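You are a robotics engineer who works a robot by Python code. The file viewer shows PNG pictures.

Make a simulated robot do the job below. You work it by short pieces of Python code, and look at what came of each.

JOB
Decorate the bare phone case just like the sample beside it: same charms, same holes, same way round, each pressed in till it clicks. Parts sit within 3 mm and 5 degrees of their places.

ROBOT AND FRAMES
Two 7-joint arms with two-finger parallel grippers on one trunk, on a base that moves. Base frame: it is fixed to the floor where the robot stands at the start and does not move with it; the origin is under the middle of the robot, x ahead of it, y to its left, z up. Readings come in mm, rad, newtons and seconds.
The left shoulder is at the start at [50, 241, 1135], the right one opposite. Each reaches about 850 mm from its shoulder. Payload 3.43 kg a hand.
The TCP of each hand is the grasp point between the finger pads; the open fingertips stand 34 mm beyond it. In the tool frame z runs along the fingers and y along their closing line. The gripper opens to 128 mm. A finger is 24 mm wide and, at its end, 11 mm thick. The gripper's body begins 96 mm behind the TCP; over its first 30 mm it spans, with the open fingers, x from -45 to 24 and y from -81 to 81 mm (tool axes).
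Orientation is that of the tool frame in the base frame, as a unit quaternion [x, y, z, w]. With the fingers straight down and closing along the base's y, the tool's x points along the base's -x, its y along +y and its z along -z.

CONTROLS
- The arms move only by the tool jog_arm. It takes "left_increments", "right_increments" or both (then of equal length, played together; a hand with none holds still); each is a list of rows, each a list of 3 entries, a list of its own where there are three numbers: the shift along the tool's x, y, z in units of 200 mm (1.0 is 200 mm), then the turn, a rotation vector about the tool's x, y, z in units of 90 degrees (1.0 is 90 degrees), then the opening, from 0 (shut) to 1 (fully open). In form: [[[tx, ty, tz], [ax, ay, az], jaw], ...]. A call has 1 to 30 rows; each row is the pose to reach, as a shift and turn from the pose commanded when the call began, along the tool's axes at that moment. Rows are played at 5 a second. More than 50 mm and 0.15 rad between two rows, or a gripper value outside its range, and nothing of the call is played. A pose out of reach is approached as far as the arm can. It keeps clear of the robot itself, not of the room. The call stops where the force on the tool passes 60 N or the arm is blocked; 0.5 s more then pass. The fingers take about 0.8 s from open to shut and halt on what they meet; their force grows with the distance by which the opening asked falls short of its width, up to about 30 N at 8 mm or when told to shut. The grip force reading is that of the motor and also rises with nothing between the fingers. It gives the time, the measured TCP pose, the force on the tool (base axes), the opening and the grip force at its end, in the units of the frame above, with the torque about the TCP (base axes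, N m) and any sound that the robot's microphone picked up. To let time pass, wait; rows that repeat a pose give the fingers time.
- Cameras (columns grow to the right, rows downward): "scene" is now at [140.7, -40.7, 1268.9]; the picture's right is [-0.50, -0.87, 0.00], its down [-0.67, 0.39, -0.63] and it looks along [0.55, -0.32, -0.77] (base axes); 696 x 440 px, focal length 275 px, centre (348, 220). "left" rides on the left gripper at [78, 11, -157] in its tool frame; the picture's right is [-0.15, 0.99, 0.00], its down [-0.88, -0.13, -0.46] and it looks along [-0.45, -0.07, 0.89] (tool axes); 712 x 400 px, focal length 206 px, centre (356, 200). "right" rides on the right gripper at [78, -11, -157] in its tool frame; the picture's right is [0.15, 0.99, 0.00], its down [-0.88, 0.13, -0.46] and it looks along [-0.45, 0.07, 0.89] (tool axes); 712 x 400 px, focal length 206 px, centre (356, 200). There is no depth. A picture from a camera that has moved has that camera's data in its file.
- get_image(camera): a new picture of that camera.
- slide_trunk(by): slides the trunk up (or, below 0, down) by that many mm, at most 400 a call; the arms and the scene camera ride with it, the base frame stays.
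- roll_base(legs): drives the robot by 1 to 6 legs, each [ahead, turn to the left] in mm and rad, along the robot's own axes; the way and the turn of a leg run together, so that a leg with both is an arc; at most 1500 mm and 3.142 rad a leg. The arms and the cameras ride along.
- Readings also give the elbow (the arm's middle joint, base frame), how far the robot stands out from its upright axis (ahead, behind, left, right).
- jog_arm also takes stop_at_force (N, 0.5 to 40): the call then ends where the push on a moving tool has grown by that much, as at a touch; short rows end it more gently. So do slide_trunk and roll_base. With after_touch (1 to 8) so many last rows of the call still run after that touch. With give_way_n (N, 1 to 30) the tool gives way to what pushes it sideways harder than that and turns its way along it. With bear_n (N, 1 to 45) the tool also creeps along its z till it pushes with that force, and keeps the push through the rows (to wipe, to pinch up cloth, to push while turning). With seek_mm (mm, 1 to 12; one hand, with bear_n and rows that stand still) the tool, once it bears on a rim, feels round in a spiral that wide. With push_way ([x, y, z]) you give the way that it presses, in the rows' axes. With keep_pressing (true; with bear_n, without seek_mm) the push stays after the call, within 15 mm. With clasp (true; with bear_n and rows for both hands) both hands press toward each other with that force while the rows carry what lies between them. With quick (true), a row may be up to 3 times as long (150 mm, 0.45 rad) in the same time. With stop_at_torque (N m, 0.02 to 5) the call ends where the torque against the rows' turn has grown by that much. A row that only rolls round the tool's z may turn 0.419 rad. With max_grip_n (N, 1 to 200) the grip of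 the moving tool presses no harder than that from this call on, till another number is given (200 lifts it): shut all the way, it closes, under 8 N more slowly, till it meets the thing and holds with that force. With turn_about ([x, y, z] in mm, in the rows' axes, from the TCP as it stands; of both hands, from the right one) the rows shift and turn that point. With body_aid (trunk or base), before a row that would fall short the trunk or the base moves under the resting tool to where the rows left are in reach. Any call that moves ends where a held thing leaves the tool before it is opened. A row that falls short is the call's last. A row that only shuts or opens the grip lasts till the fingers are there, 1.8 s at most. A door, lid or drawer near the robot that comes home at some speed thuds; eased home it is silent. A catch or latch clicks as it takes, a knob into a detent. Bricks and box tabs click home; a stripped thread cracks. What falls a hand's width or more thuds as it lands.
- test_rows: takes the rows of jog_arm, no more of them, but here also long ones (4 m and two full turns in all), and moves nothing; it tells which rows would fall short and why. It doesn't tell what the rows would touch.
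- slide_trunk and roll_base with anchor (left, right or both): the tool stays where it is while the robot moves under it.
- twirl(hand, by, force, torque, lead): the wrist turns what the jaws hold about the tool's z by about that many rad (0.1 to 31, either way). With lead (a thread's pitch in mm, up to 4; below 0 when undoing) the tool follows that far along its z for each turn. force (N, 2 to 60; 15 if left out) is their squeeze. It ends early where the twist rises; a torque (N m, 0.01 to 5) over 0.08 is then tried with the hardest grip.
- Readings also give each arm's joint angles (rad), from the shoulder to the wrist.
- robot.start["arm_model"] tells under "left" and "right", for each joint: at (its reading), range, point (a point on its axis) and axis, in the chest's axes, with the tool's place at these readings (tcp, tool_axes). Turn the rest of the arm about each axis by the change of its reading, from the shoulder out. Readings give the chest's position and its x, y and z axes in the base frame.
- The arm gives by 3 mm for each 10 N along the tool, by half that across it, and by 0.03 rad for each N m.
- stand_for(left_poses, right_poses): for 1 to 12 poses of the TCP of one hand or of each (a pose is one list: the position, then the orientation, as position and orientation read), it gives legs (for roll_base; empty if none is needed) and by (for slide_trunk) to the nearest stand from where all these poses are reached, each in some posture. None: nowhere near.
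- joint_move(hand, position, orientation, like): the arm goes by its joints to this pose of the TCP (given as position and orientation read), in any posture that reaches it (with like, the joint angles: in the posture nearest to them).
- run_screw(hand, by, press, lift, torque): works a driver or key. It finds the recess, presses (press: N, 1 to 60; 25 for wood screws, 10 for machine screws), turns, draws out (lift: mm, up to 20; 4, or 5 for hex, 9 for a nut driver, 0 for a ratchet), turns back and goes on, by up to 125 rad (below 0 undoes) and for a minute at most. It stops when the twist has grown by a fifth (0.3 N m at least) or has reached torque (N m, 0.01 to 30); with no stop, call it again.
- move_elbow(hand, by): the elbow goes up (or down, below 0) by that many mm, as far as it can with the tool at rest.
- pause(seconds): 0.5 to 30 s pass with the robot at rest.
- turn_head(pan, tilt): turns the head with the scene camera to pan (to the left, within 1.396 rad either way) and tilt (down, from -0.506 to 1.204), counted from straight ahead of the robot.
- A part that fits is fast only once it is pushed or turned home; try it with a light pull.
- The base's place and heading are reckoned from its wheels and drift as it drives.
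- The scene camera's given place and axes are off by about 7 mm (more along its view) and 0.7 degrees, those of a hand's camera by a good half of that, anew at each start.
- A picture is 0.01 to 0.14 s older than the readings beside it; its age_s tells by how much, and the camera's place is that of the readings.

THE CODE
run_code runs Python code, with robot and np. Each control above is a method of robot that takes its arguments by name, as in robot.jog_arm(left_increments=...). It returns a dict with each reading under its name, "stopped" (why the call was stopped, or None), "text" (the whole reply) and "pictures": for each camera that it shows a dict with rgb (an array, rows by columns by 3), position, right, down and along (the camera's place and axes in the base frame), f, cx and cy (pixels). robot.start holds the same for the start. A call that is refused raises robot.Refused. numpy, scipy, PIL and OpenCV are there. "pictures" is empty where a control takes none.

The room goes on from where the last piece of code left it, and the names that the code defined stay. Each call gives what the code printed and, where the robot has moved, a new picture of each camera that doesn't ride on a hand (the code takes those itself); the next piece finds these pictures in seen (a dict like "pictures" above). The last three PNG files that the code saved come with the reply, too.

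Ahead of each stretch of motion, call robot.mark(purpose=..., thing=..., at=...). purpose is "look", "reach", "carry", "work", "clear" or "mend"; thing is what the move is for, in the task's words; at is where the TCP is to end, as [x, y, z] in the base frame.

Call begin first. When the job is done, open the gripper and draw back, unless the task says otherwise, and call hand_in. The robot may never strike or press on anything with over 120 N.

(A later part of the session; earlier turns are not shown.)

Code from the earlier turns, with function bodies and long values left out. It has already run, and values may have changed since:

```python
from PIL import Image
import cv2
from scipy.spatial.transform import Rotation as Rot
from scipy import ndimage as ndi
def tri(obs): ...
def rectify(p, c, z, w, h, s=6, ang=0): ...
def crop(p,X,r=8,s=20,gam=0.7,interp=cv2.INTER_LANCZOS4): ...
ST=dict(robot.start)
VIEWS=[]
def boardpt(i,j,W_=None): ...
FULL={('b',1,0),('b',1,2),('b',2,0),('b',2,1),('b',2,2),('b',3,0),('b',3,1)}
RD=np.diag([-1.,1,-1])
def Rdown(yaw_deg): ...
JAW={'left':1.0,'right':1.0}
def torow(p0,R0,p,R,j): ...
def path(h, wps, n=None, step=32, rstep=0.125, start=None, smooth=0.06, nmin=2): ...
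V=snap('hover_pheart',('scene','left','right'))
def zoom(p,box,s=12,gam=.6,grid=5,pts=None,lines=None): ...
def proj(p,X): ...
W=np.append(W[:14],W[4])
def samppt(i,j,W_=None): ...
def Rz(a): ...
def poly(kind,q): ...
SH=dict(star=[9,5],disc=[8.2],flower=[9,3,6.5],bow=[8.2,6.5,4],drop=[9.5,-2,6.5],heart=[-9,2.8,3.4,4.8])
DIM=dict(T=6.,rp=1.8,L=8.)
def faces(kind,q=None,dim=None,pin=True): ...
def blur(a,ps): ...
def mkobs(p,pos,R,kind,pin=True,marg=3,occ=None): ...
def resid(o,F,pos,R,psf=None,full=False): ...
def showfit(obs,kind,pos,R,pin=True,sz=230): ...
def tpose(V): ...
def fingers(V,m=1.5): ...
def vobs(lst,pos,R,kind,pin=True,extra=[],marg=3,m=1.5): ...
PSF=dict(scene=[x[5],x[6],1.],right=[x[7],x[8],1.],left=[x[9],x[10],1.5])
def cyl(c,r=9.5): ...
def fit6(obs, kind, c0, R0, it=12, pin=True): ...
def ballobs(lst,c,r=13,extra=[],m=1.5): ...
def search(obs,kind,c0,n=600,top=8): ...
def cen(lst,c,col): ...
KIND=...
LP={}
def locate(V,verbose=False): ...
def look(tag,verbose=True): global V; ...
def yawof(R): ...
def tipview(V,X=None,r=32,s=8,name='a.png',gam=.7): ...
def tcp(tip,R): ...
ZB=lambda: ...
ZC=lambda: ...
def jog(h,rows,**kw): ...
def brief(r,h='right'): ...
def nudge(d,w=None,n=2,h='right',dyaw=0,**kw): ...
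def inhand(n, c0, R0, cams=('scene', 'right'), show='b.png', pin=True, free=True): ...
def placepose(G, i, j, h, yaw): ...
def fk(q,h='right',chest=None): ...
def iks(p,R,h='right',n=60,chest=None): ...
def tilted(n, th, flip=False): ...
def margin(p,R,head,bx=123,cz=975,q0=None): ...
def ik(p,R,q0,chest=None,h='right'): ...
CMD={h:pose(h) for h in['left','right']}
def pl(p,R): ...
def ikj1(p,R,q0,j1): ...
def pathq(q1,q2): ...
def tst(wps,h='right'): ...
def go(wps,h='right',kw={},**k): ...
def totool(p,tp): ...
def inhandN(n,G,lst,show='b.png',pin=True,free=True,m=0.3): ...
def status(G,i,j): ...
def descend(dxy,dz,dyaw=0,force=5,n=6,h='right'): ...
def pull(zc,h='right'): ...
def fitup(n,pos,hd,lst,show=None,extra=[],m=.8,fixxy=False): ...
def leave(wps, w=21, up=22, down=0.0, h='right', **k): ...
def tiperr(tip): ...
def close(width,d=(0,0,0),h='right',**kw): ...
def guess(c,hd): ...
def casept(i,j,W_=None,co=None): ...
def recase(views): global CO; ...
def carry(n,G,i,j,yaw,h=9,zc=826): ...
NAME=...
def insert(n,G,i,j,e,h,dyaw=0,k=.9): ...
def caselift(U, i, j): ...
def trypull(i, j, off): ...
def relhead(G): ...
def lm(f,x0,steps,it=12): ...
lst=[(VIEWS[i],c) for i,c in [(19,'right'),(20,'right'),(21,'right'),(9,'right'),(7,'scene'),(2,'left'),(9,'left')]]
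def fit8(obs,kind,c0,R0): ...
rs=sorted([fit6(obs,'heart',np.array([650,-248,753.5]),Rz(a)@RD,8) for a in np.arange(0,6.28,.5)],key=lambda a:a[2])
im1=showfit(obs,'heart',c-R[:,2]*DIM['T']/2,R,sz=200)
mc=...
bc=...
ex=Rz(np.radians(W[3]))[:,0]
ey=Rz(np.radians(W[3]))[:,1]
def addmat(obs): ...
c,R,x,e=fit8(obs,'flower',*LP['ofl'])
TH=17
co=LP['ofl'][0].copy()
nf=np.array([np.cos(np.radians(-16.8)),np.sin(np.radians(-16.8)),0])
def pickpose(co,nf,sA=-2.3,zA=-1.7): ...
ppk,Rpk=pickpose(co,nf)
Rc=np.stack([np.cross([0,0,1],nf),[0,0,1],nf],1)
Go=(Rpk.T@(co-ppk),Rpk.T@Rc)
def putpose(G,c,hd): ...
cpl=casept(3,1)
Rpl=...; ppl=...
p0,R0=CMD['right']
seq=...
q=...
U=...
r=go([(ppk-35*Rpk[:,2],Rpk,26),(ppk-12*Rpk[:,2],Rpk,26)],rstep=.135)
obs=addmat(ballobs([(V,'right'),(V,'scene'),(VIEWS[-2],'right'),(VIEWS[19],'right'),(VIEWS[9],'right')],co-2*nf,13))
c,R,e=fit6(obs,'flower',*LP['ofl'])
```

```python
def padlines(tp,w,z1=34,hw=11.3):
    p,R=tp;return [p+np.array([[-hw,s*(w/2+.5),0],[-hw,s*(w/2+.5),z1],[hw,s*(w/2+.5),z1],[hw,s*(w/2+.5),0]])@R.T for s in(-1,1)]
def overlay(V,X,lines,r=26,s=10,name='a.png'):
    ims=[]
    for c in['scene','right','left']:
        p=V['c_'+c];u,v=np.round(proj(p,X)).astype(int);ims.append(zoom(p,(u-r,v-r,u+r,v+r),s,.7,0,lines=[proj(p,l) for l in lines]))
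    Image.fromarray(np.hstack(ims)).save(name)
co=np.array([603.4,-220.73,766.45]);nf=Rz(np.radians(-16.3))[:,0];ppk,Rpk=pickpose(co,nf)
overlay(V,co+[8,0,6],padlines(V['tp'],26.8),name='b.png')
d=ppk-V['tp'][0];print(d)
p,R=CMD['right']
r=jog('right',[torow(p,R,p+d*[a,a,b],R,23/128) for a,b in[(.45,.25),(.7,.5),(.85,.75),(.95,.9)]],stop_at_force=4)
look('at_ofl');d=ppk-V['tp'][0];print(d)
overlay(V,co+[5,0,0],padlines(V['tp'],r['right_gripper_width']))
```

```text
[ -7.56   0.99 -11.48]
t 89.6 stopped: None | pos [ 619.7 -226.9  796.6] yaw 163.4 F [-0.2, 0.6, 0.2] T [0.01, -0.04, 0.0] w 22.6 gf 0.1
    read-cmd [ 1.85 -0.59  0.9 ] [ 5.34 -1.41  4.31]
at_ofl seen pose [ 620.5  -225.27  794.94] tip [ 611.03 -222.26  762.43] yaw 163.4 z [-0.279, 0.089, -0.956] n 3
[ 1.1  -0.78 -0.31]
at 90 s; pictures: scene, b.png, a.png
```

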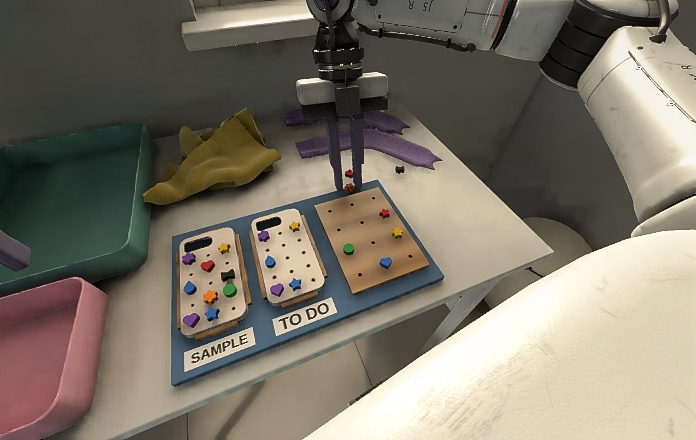

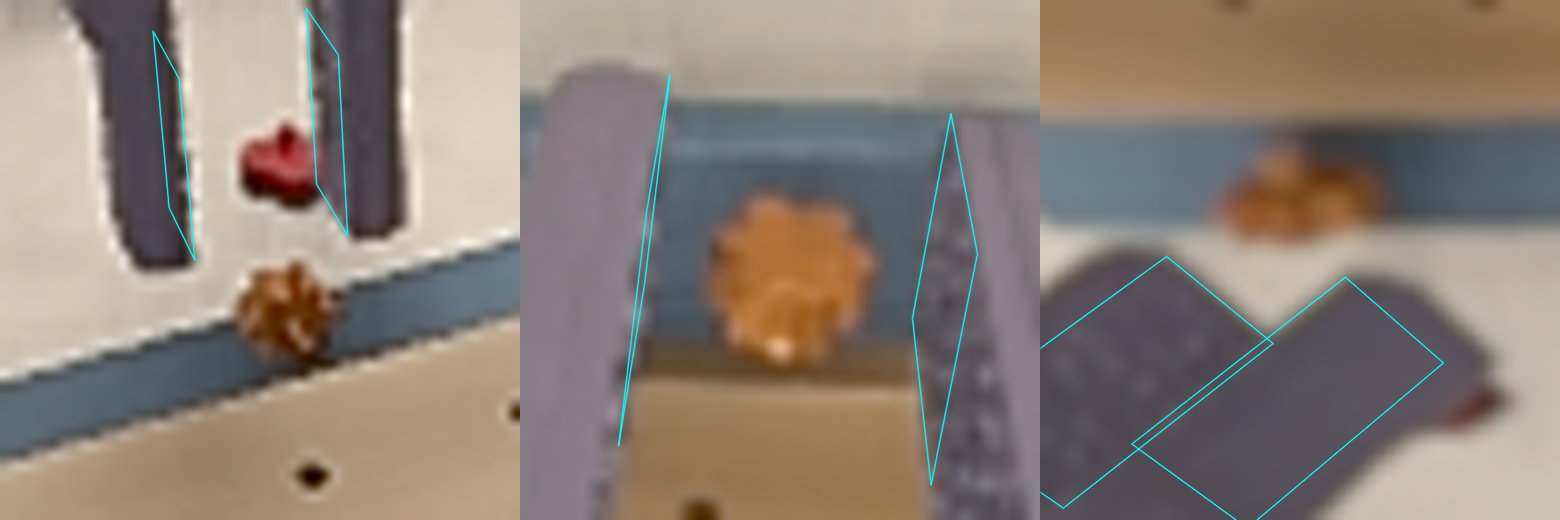

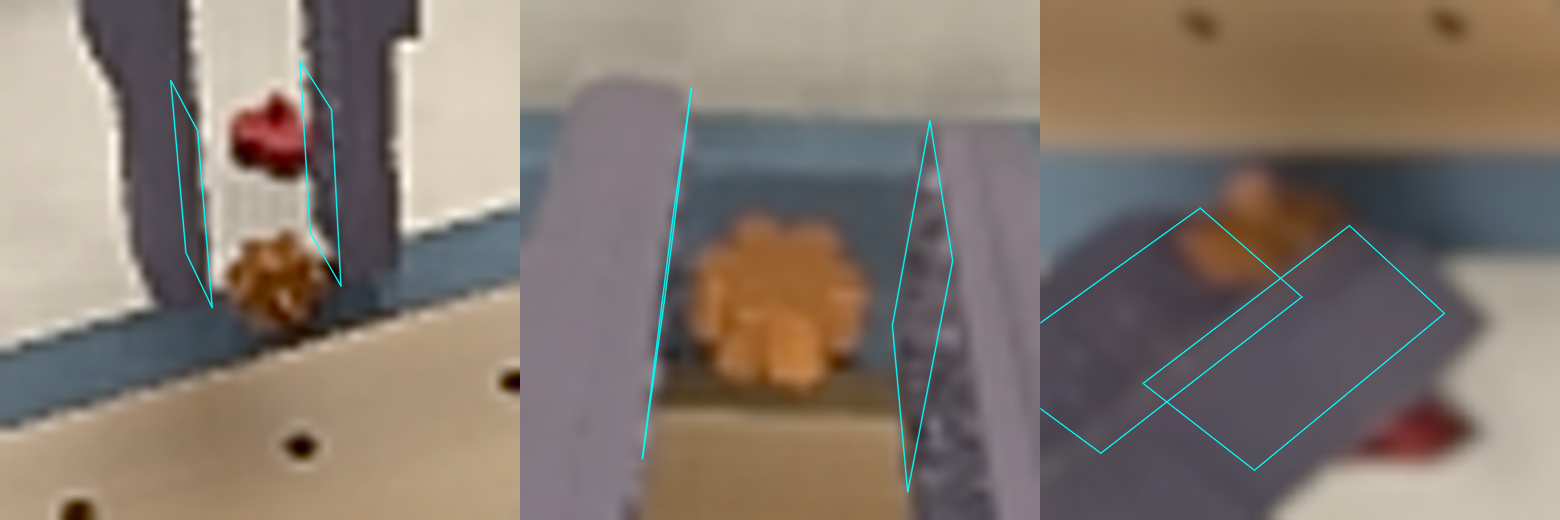

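```python
r=nudge(d*.85+[0,0,-.2],w=19.8,n=1)
look('at_ofl');d=ppk-V['tp'][0];print(d,'along face',d@nf)
if np.abs(d).max()<.7:
    p,R=CMD['right'];r=jog('right',[torow(p,R,p,R,w/128) for w in(16.5,13,0)])
    look('grip_ofl')
p,R=V['tp'];Rc=np.stack([np.cross([0,0,1],nf),[0,0,1],nf],1);G=(R.T@(co-p),R.T@Rc);print(G)
def outline(n,c,Rc):
    Pn=poly(KIND[n],SH[KIND[n]]);return [c+np.c_[Pn,np.full(len(Pn),z)]@Rc.T for z in(4,)]+[c+np.array([[0,0,-4],[0,0,-10]])@Rc.T]
overlay(V,co+[5,0,0],outline('ofl',co,Rc))
G1=inhandN('ofl',G,[(V,'right'),(V,'scene')]);print(Rot.from_matrix(G[1].T@G1[1]).as_rotvec(degrees=True))
```

```text
t 90.4 stopped: None | pos [ 622.2 -226.4  794.4] yaw 163.4 F [-0.9, 0.5, 0.1] T [-0.03, -0.01, -0.01] w 19.8 gf 0.1
    read-cmd [ 3.41  0.57 -0.84] [ 5.34 -1.41  4.31]
at_ofl seen pose [ 622.18 -227.12  794.1 ] tip [ 612.77 -223.96  761.59] yaw 163.3 z [-0.277, 0.093, -0.956] n 5
[-0.58  1.06  0.53] along face -0.8547518670685224
(array([-10.89,  -0.44,  32.24]), array([[-0.  , -0.29,  0.96],
       [-1.  , -0.01, -0.01],
       [ 0.01, -0.96, -0.29]]))
ofl world c [ 603.35 -220.59  766.7 ] heading 74.7 axis [ 0.96 -0.26  0.03] | tool c [-11.04  -0.57  32.03] axis [ 0.95 -0.03 -0.32] e 9.9
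[-1.76  1.01 -0.13]
at 90 s; pictures: scene, a.png, b.png
```

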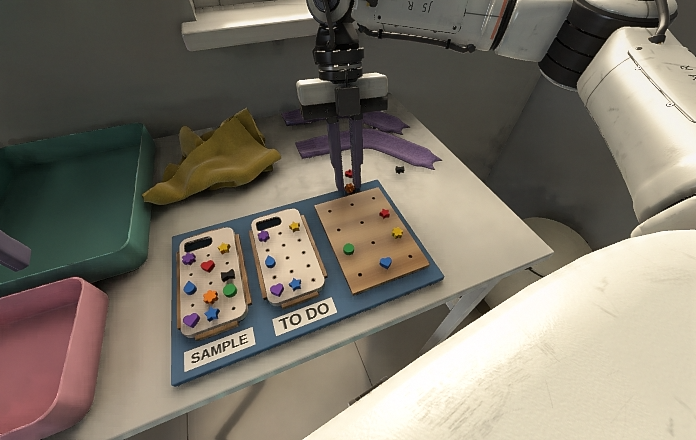

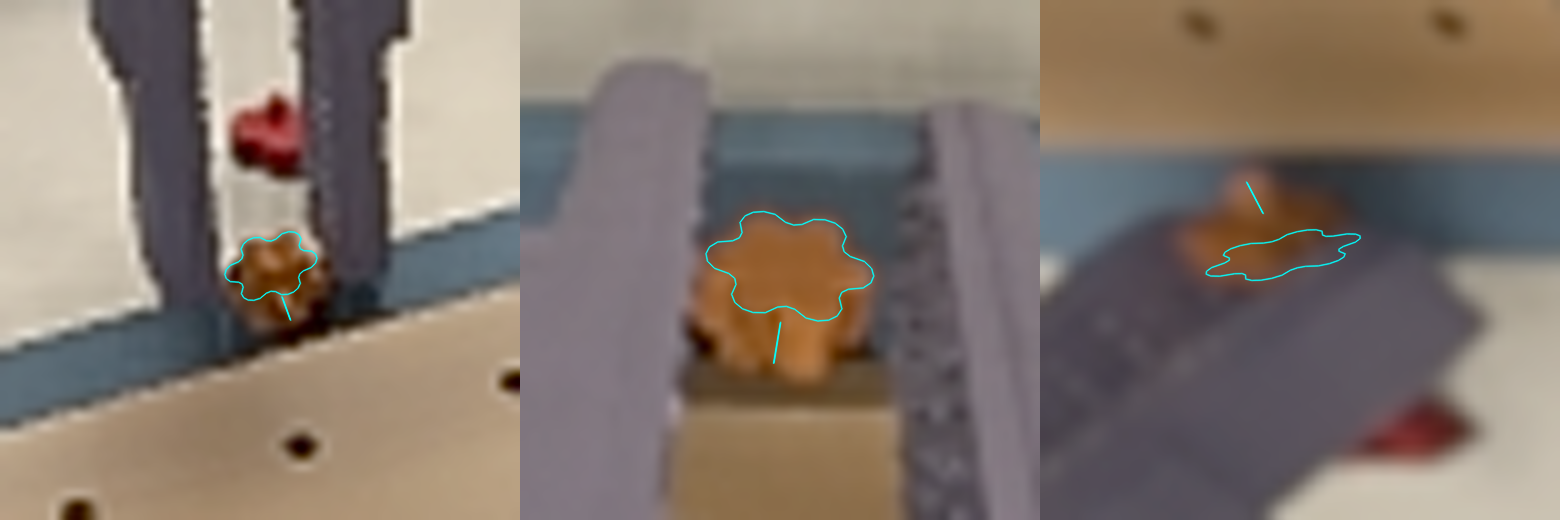

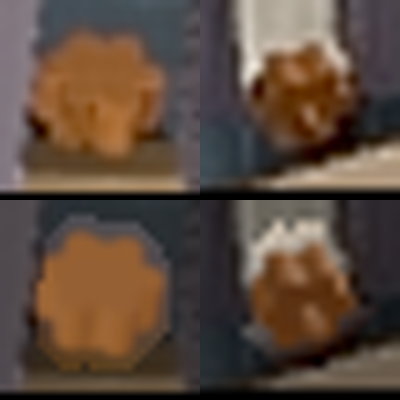

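```python
p,R=CMD['right'];r=jog('right',[torow(p,R,p,R,w/128) for w in(16.5,13,0)])
look('grip_ofl')
p,R=V['tp'];G=(R.T@(co-p),R.T@Rc);G[0][1]=0;print(G)
overlay(V,co+[5,0,0],outline('ofl',p+R@G[0],Rc))
G1=inhandN('ofl',G,[(V,'right'),(V,'scene')]);print(Rot.from_matrix(G[1].T@G1[1]).as_rotvec(degrees=True))
```

```text
t 91.3 stopped: None | pos [ 622.2 -226.3  794.5] yaw 163.4 F [-0.9, -0.1, 0.0] T [0.0, 0.01, -0.02] w 16.2 gf 29.4
    right_mean force: [-0.2, -0.07, 0.17]
    read-cmd [ 3.41  0.67 -0.74] [ 5.34 -1.41  4.31]
grip_ofl seen pose [ 622.29 -227.12  794.36] tip [ 612.9  -223.98  761.84] yaw 163.3 z [-0.276, 0.092, -0.957] n 4
(array([-10.94,   0.  ,  32.51]), array([[-0.  , -0.29,  0.96],
       [-1.  , -0.01, -0.01],
       [ 0.01, -0.96, -0.29]]))
ofl world c [ 602.93 -221.2   766.3 ] heading 73.9 axis [ 0.96 -0.28 -0.08] | tool c [-11.2    0.15  32.75] axis [ 0.98 -0.01 -0.22] e 10.3
[ 4.43  0.2  -0.81]
at 91 s; pictures: scene, a.png, b.png
```

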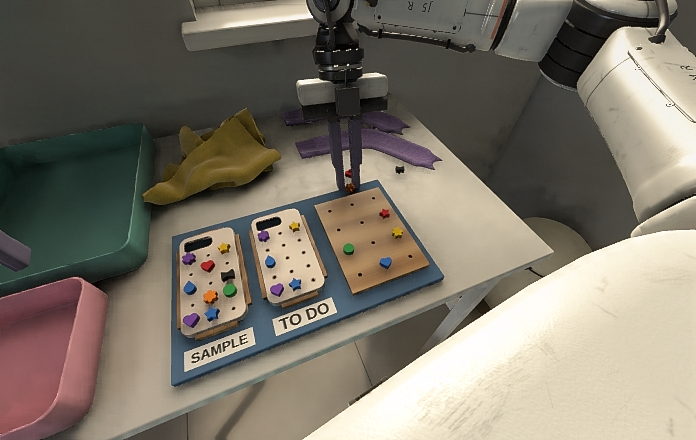

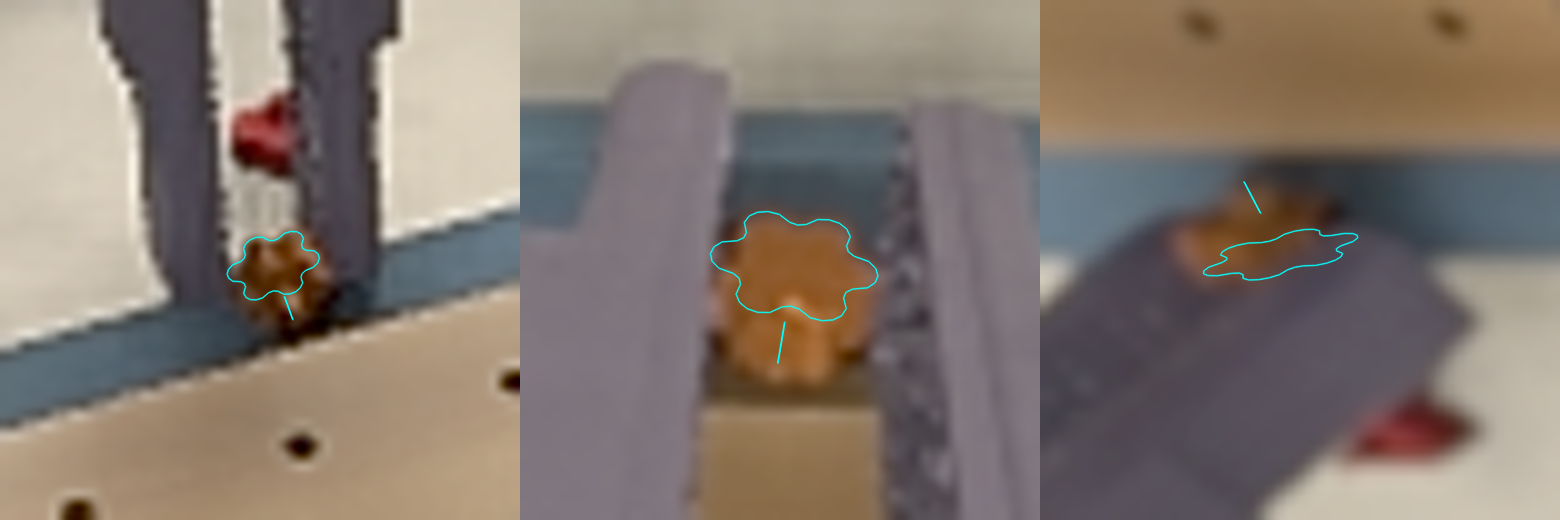

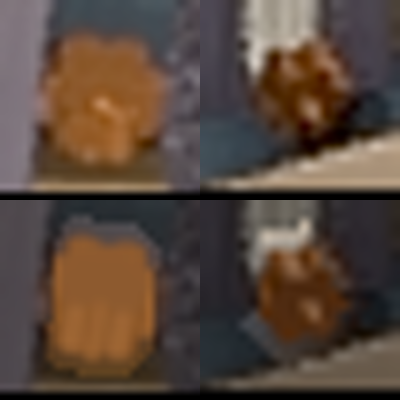

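```python
def handpts(h='right',w=30):
    s=-1 if h=='right' else 1
    P_=[[x,y,z] for x in(-12,12) for y in(-w/2-11,w/2+11) for z in(35,0)]+[[x,y,z] for x in(-45,24) for y in(-81,0,81) for z in(-96,-140)]
    P_+=[[78+x,11*s+y,-157+z] for x in(-25,35) for y in(-28,28) for z in(-40,15)]
    P_+=[[r_*np.cos(a),r_*np.sin(a),z] for a in np.arange(0,6.28,.52) for r_,z in[(50,-160),(72,-215),(72,-280)]]
    return np.array(P_,float)
def rowposes(rows,h='right'):
    p0,R0=CMD[h];return [(p0+R0@np.array(w[0])*200,R0@Rot.from_rotvec(np.array(w[1])*np.pi/2).as_matrix()) for w in rows]
def lowest(rows,h='right'):
    HP=handpts(h);return np.array([[(p+HP[:8]@R.T)[:,2].min(),(p+HP[8:]@R.T)[:,2].min()] for p,R in rowposes(rows,h)]).round(0).T
Go=(np.array([-11.0,0,32.5]),Go[1])
cpl=casept(3,1);cpl[2]=ZC()+4
ppl,Rpl=putpose(Go,cpl,W[3]+240)
p0,R0=CMD['right']
Rm=tilted(Rz(np.radians(-28))[:,0],40)@Rz(np.radians(80))
print(Rot.from_matrix(R0.T@Rm).as_rotvec(),Rot.from_matrix(Rm.T@Rpl).as_rotvec())
wp1=[(p0+[0,0,30],R0),((570,-150,850),Rm)]
print(lowest(path('right',wp1,start=CMD['right'])))
robot.mark(purpose='carry',thing=NAME['ofl'],at=ppl.tolist())
r=go(wp1,rstep=.135);print(r['right_joint angles'])
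look('way_ofl2');tipview(V,name='c.png')
assert 15.7<r['right_gripper_width']<17
wp2=[(ppl+[0,0,38],Rpl),(ppl+[0,0,14],Rpl)]
print(lowest(path('right',wp2,start=CMD['right'])))
r=go(wp2,rstep=.135);print(r['right_joint angles'],r['right_elbow'])
look('over_hole');tipview(V)
G1=inhandN('ofl',Go,[(U,c) for U in VIEWS[-2:] for c in['right','scene','left']]);print(Rot.from_matrix(Go[1].T@G1[1]).as_rotvec(degrees=True))
```

```text
[ 0.41 -0.21 -1.55] [ 0.27  0.58 -1.25]
[[772. 788. 789. 789. 790. 791. 792. 793. 794. 796. 798. 800. 803. 804. 805. 805.]
 [894. 908. 904. 900. 896. 892. 888. 885. 882. 879. 877. 876. 875. 871. 868. 867.]]
t 94.8 stopped: None | pos [ 572.5 -150.5  849.8] yaw -104.9 F [-1.2, -0.1, -0.1] T [-0.03, 0.0, -0.03] w 16.2 gf 29.2
    read-cmd [ 2.5 -0.5 -0.2] [ 2.96 -5.25 -0.42]
[1.613, 0.618, -1.457, 1.346, -0.878, 1.901, -0.36]
way_ofl2 seen pose [ 573.56 -150.02  850.02] tip [ 554.39 -139.64  823.92] yaw -104.8 z [-0.564, 0.305, -0.767] n 13
[[804. 803. 802. 801. 801. 801. 802. 803. 805. 806. 809. 810. 797. 788.]
 [863. 855. 848. 841. 835. 830. 826. 822. 820. 818. 818. 817. 804. 794.]]
t 97.7 stopped: None | pos [522.1 -84.4 809.2] yaw -38.2 F [0.1, -0.7, -0.3] T [0.03, 0.02, 0.02] w 16.2 gf 28.7
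    read-cmd [ 1.9  -1.48 -0.1 ] [-0.13 -2.29  4.2 ]
[1.126, 0.578, -1.152, 1.346, -0.686, 1.81, -1.574] [452.0, -393.8, 865.1]
over_hole seen pose [522.12 -83.77 808.4 ] tip [496.59 -63.65 798.45] yaw -38.2 z [-0.751, 0.592, -0.293] n 6
ofl world c [500.5  -66.48 788.29] heading -131.0 axis [-0.04 -0.03  1.  ] | tool c [-11.12   0.13  32.36] axis [ 0.96 -0.04 -0.29] e 14.2
[ 0.35  2.48 -2.82]
at 98 s; pictures: scene, c.png, a.png, b.png
```

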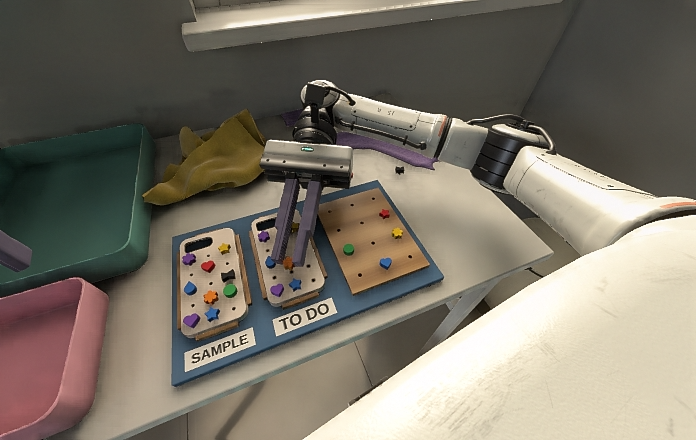

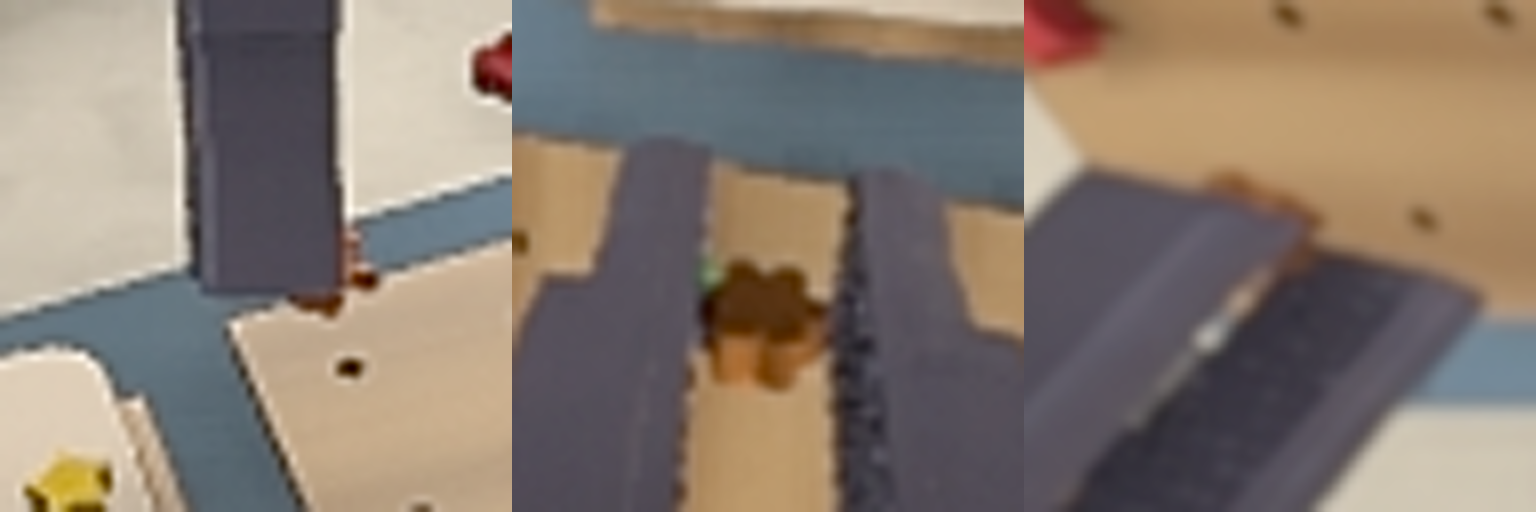

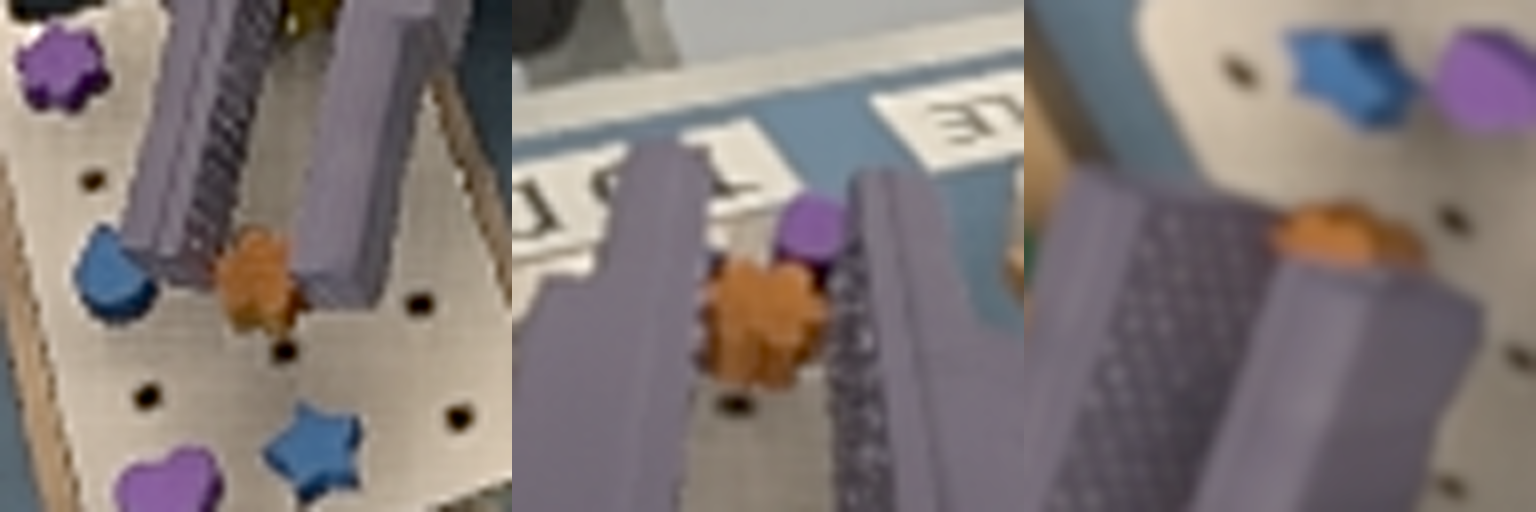

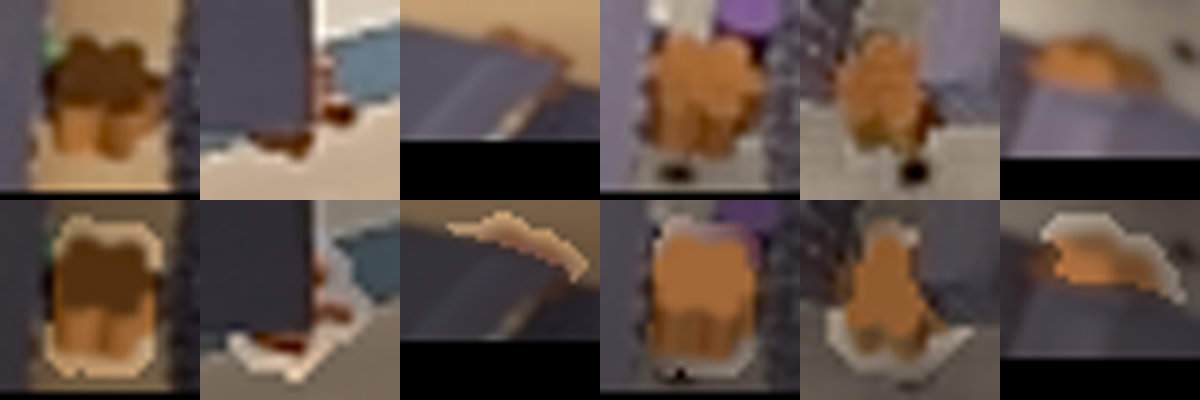

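```python
def fitcon(n,G,lst,axes,show='b.png',m=.3,w=(0,0,0),hand='tp',extra=None):
    k=KIND[n];c,Rc=G;F=faces(k);obs=[]
    for U,cam in lst:
        p,R=U[hand]
        for o in vobs([(U,cam)],p+R@(c-Rc[:,2]*DIM['T']/2),R@Rc,k,True,extra(U) if extra else [],marg=2,m=m): o['p']=totool(o['p'],U[hand]);obs.append(o)
    def un(x):
        rv=np.zeros(3);rv[list(axes)]=x[3:];return c+x[:3],Rc@Rot.from_rotvec(rv).as_matrix()
    def f(x):
        a,B=un(x);return np.concatenate([resid(o,F,a-B[:,2]*DIM['T']/2,B) for o in obs]+[x[:3]*w])
    x,e=lm(f,np.zeros(3+len(axes)),[.2]*3+[.035]*len(axes));a,B=un(x);print(n,'c',a,'turn',np.degrees(x[3:]),'e %.1f'%e,len(obs))
    if show: Image.fromarray(showfit(obs,k,a-B[:,2]*DIM['T']/2,B,True,200)).save(show)
    return a,B
for l in [[(VIEWS[-2],'right')],[(VIEWS[-3],'right')],[(V,'right')],[(V,'scene')]]: fitcon('ofl',Go,l,[2],None,w=(60,0,60))
G=fitcon('ofl',Go,[(VIEWS[-3],'right')]+[(U,c) for U in VIEWS[-2:] for c in['right','scene']],[0,2])
G=(G[0],Go[1]@Rz(np.radians(-240-1.2)))
recase(VIEWS[-2:]);e,h=status(G,3,1);print(V['tp'][1]@G[1])
r=descend(-e*.85,h-7.5,0.8,force=5,n=3)
look('over_hole');e,h=status(G,3,1);tipview(V)
```

```text
ofl c [-11.04  -0.06  32.12] turn [-1.49] e 7.9 1
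ofl c [-11.28   0.12  32.44] turn [0.87] e 7.9 1
ofl c [-10.77  -0.9   32.21] turn [5.16] e 15.3 1
ofl c [-10.79   0.51  31.9 ] turn [-0.47] e 16.1 1
ofl c [-11.15   0.04  32.44] turn [ 0.89 -1.76] e 14.5 5
case offset [ 0.45 -0.23  0.03]
underside err [ 1.95 -0.85] h 12.97 pin tip err [ 1.97 -0.82] heading err -0.9
[[ 0.99  0.16 -0.  ]
 [-0.16  0.99 -0.  ]
 [ 0.    0.    1.  ]]
t 98.6 stopped: None | pos [521.  -83.5 804.2] yaw -37.4 F [-0.3, -0.6, 0.2] T [0.0, 0.03, 0.01] w 16.2 gf 28.5
    read-cmd [ 2.48 -1.28  0.37] [-0.3  -1.34  4.15]
over_hole seen pose [521.57 -84.13 803.85] tip [495.72 -64.4  793.92] yaw -37.3 z [-0.76, 0.58, -0.292] n 7
underside err [ 1.09 -1.57] h 8.44 pin tip err [ 1.1  -1.56] heading err -0.0
at 99 s; pictures: scene, b.png, a.png
```

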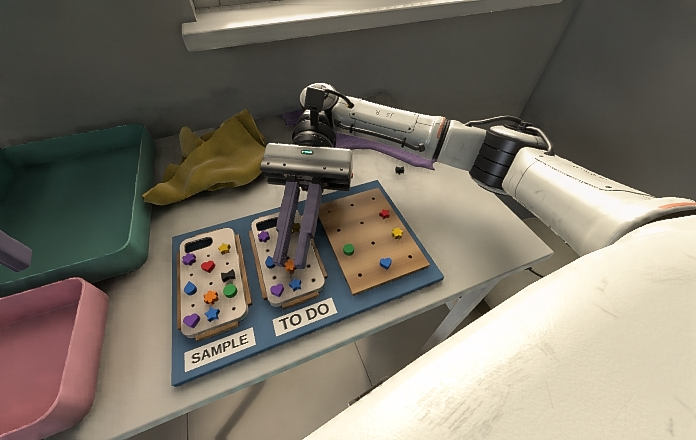

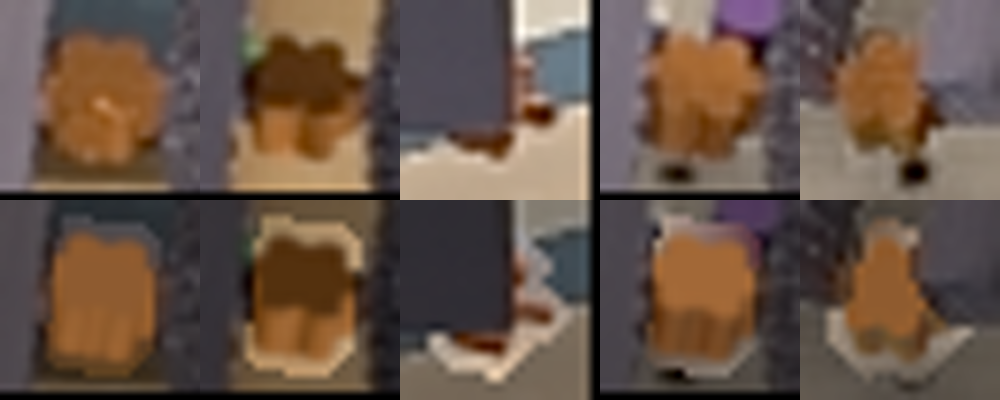

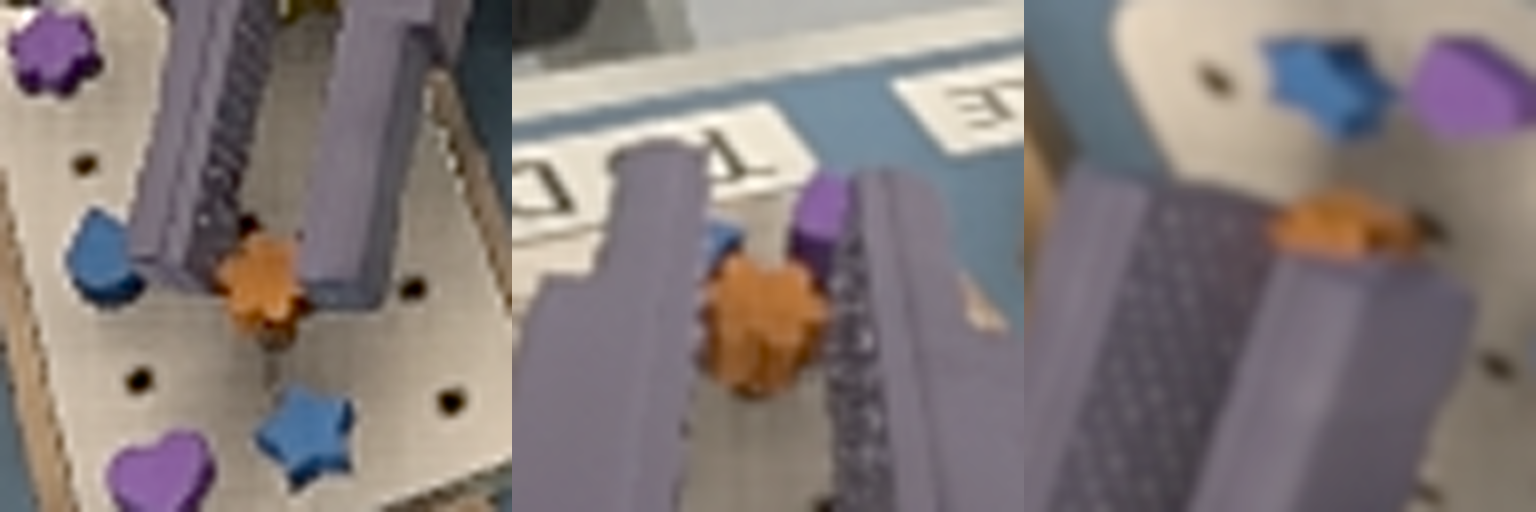

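```python
fitcon('ofl',G,[(V,'scene')],[2],None,w=(200,0,0))
r=descend(-e*.9,h-7.0,0,force=5,n=1)
look('over_hole');e,h=status(G,3,1)
if np.linalg.norm(e)<1.1:
    FULL.add(('c',3,1))
    r=descend(-e*.6,h-1.3,0,force=5,n=4);look('in_ofl');e,h=status(G,3,1)
fitcon('ofl',G,[(V,'scene'),(V,'right')],[0,1,2]);tipview(V)
```

```text
ofl c [-11.15  -0.01  32.57] turn [-1.02] e 14.5 1
t 99.2 stopped: None | pos [519.4 -81.2 803.1] yaw -37.3 F [0.5, -0.3, 0.5] T [0.01, 0.01, 0.02] w 16.2 gf 28.9
    read-cmd [ 1.87 -0.38  0.71] [ 0.82 -1.72  5.68]
over_hole seen pose [520.27 -82.34 802.58] tip [494.45 -62.61 792.58] yaw -37.3 z [-0.76, 0.58, -0.294] n 6
underside err [-0.15  0.2 ] h 7.11 pin tip err [-0.13  0.21] heading err -0.1
t 100.3 stopped: None | pos [519.3 -82.  797.3] yaw -37.3 F [0.7, 0.2, 0.9] T [0.02, 0.03, -0.02] w 16.2 gf 29.2
    read-cmd [ 1.69 -1.06  0.72] [ 0.82 -1.72  5.68]
in_ofl seen pose [520.55 -82.73 796.98] tip [494.75 -62.95 786.99] yaw -37.4 z [-0.759, 0.582, -0.294] n 6
underside err [ 0.16 -0.13] h 1.52 pin tip err [ 0.18 -0.11] heading err -0.1
ofl c [-11.27   0.03  32.77] turn [-2.01 -0.38 -0.21] e 10.0 2
at 100 s; pictures: scene, b.png, a.png
```

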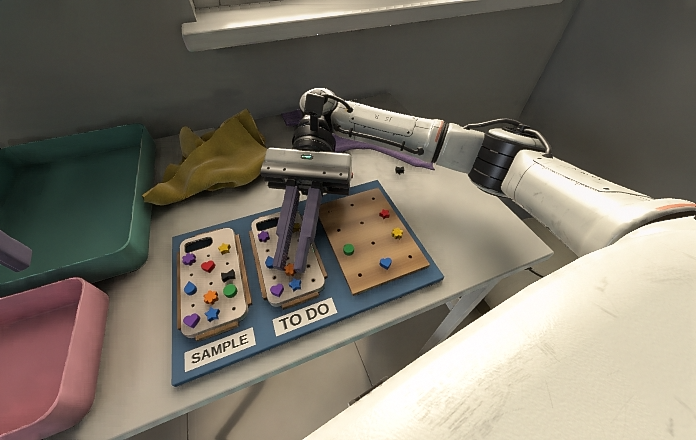

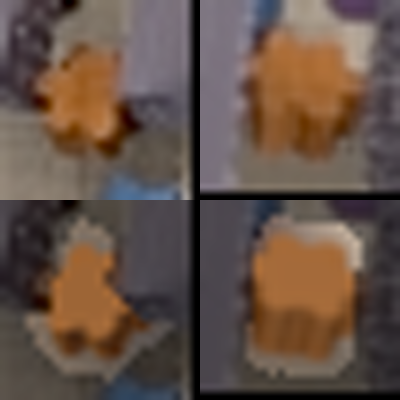

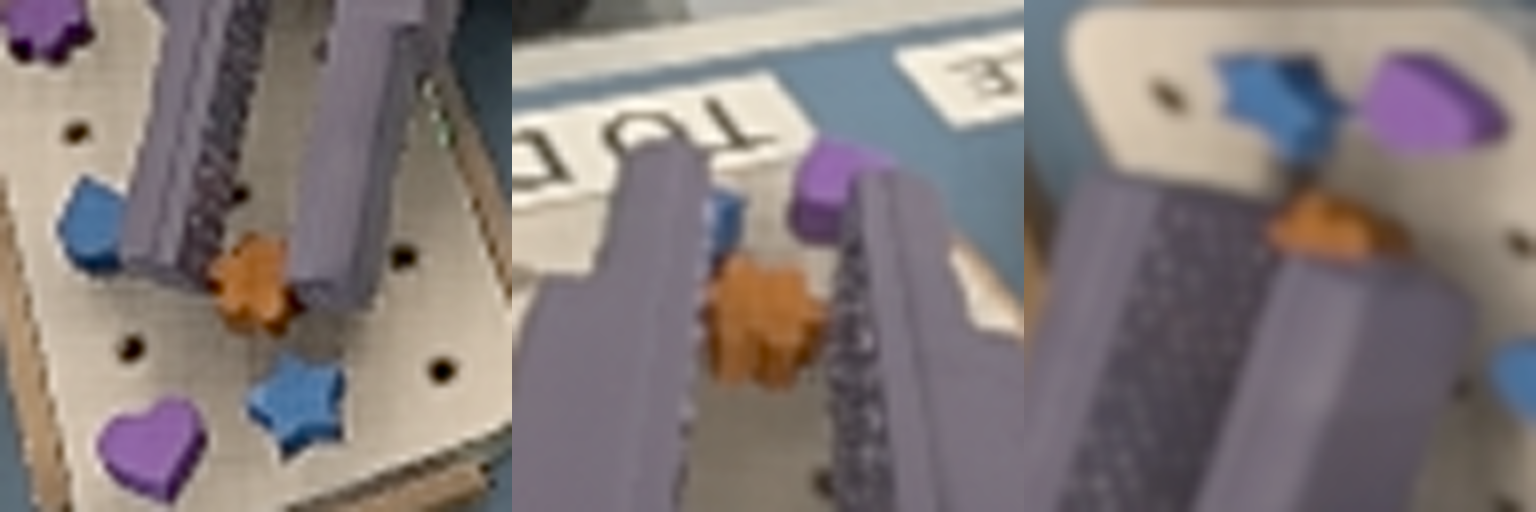

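```python
robot.mark(purpose='work',thing=NAME['ofl'],at=(V['tp'][0]-[0,0,h]).tolist())
off=CMD['right'][0][2]-V['tp'][0][2]
r=descend([0,0],h+2.6,force=17,n=5)
look('pressed_ofl');status(G,3,1);fitcon('ofl',G,[(V,'scene'),(V,'right')],[0,1,2]);tipview(V)
```

```text
t 101.5 stopped: None | pos [520.4 -80.8 795.3] yaw -37.4 F [-0.9, -0.8, 8.8] T [0.06, 0.2, 0.02] w 16.2 gf 29.3
    heard: snap
    read-cmd [2.79 0.14 2.84] [6.8  2.15 4.68]
pressed_ofl seen pose [520.64 -82.85 795.52] tip [494.77 -63.05 785.78] yaw -37.4 z [-0.761, 0.582, -0.286] n 6
underside err [ 0.1  -0.15] h 0.27 pin tip err [ 0.09 -0.1 ] heading err -0.1
ofl c [-11.28   0.1   32.71] turn [-0.64 -1.07 -1.58] e 8.8 2
at 102 s; pictures: scene, b.png, a.png
```

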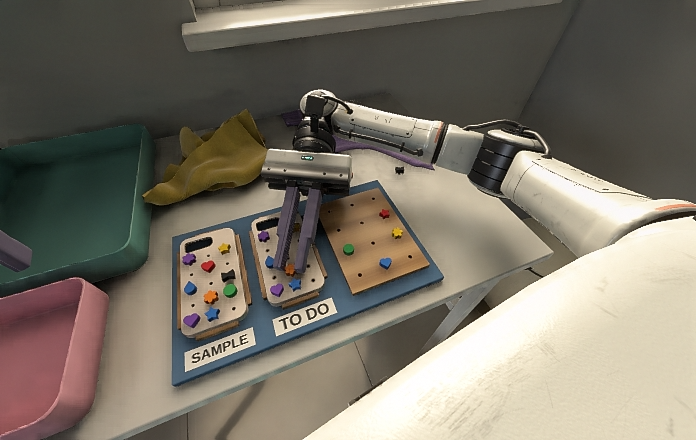

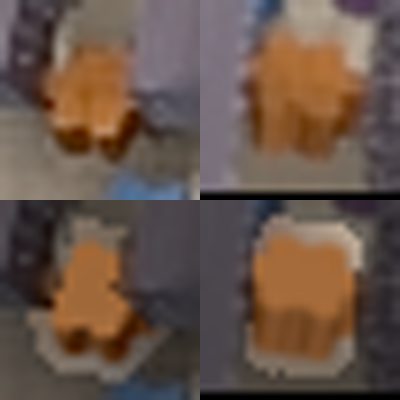

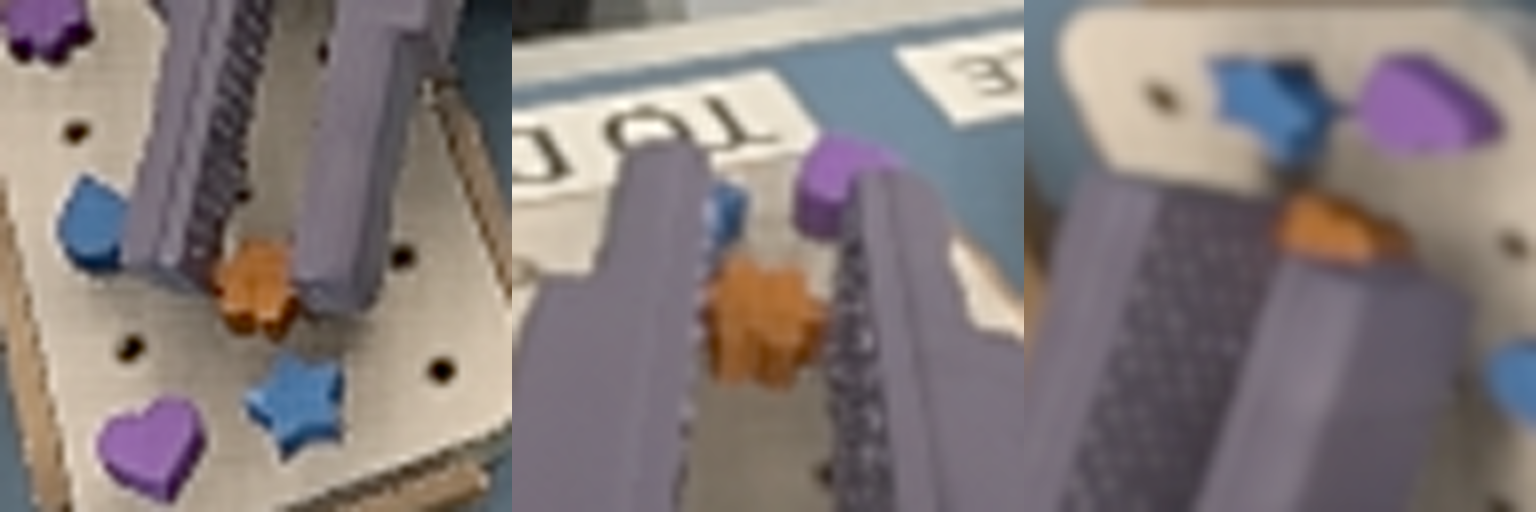

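```python
def leave(wps,w=21,up=22,down=0.,h='right',**k):
    p,R=CMD[h];JAW0=JAW[h];JAW[h]=w/128
    rows=[torow(p,R,p-[0,0,down],R,w/128)]*3+path(h,[(p+[0,0,up],R,w)]+wps,start=CMD[h],**k);JAW[h]=JAW0
    t=robot.test_rows(**{h+'_increments':rows})['text']
    if not t.startswith('every'): raise RuntimeError(t)
    print(lowest(rows,h)[0])
    return jog(h,rows)
hz,cz=trypull(3,1,off)
Rg=Rdown(-60);cs=boardpt(2,0)+[0,0,4.55];tip=cs.copy()
robot.mark(purpose='reach',thing=NAME['green'],at=tcp(tip,Rg).tolist())
r=leave([(tcp(tip+[0,0,28],Rg),Rg,25),(tcp(tip+[0,0,9],Rg),Rg,25)],w=21,down=.6,up=28,rstep=.135);print(r['right_joint angles'])
look('over_green');recase(VIEWS[-1:]);tipview(V)
fitup('ofl',casept(3,1),-8.5,[(V,c) for c in['scene','left','right']],'c.png',[cyl(casept(4,1)),cyl(casept(2,0))]);d=tiperr(tip)
Image.fromarray(np.hstack([crop(V['c_right'],cs,14,18,.8),crop(VIEWS[29]['c_right'],samppt(3,2)+[0,0,5],14,18,.8),crop(VIEWS[10]['c_right'],samppt(3,2)+[0,0,5],14,18,.8)])).save('b.png')
```

```text
t 102.2 stopped: None | pos [520.4 -80.3 795.6] yaw -37.3 F [0.0, -1.7, 1.3] T [-0.08, 0.08, 0.03] w 16.2 gf 28.6
    read-cmd [ 2.79  0.64 -0.62] [0.2  1.44 6.67]
hand rose -0.07, case rose 0.04
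[774. 774. 774. 789. 801. 798. 795. 793. 792. 792. 792. 793. 794. 796. 788. 779.]
t 106.3 stopped: None | pos [ 491.9 -153.9  814.8] yaw -59.5 F [0.0, 0.4, 0.5] T [0.02, -0.02, -0.01] w 24.0 gf 0.0
    read-cmd [ 2.01 -1.84  0.8 ] [-0.27 -4.47  8.91]
[1.634, 0.775, -1.349, 2.22, -1.375, 1.752, -0.635]
over_green seen pose [ 491.43 -153.3   815.29] tip [ 491.5  -153.13  781.29] yaw -59.4 z [0.002, 0.005, -1.0] n 14
case offset [ 0.37  0.19 -0.16]
ofl offset [0.01 0.06 0.59] heading -8.6 (err -0.1) e 10.2 3
to go [ -1.51   0.61 -10.37] tool [ 1.29 -1.02 10.37]
at 106 s; pictures: scene, a.png, c.png, b.png
```

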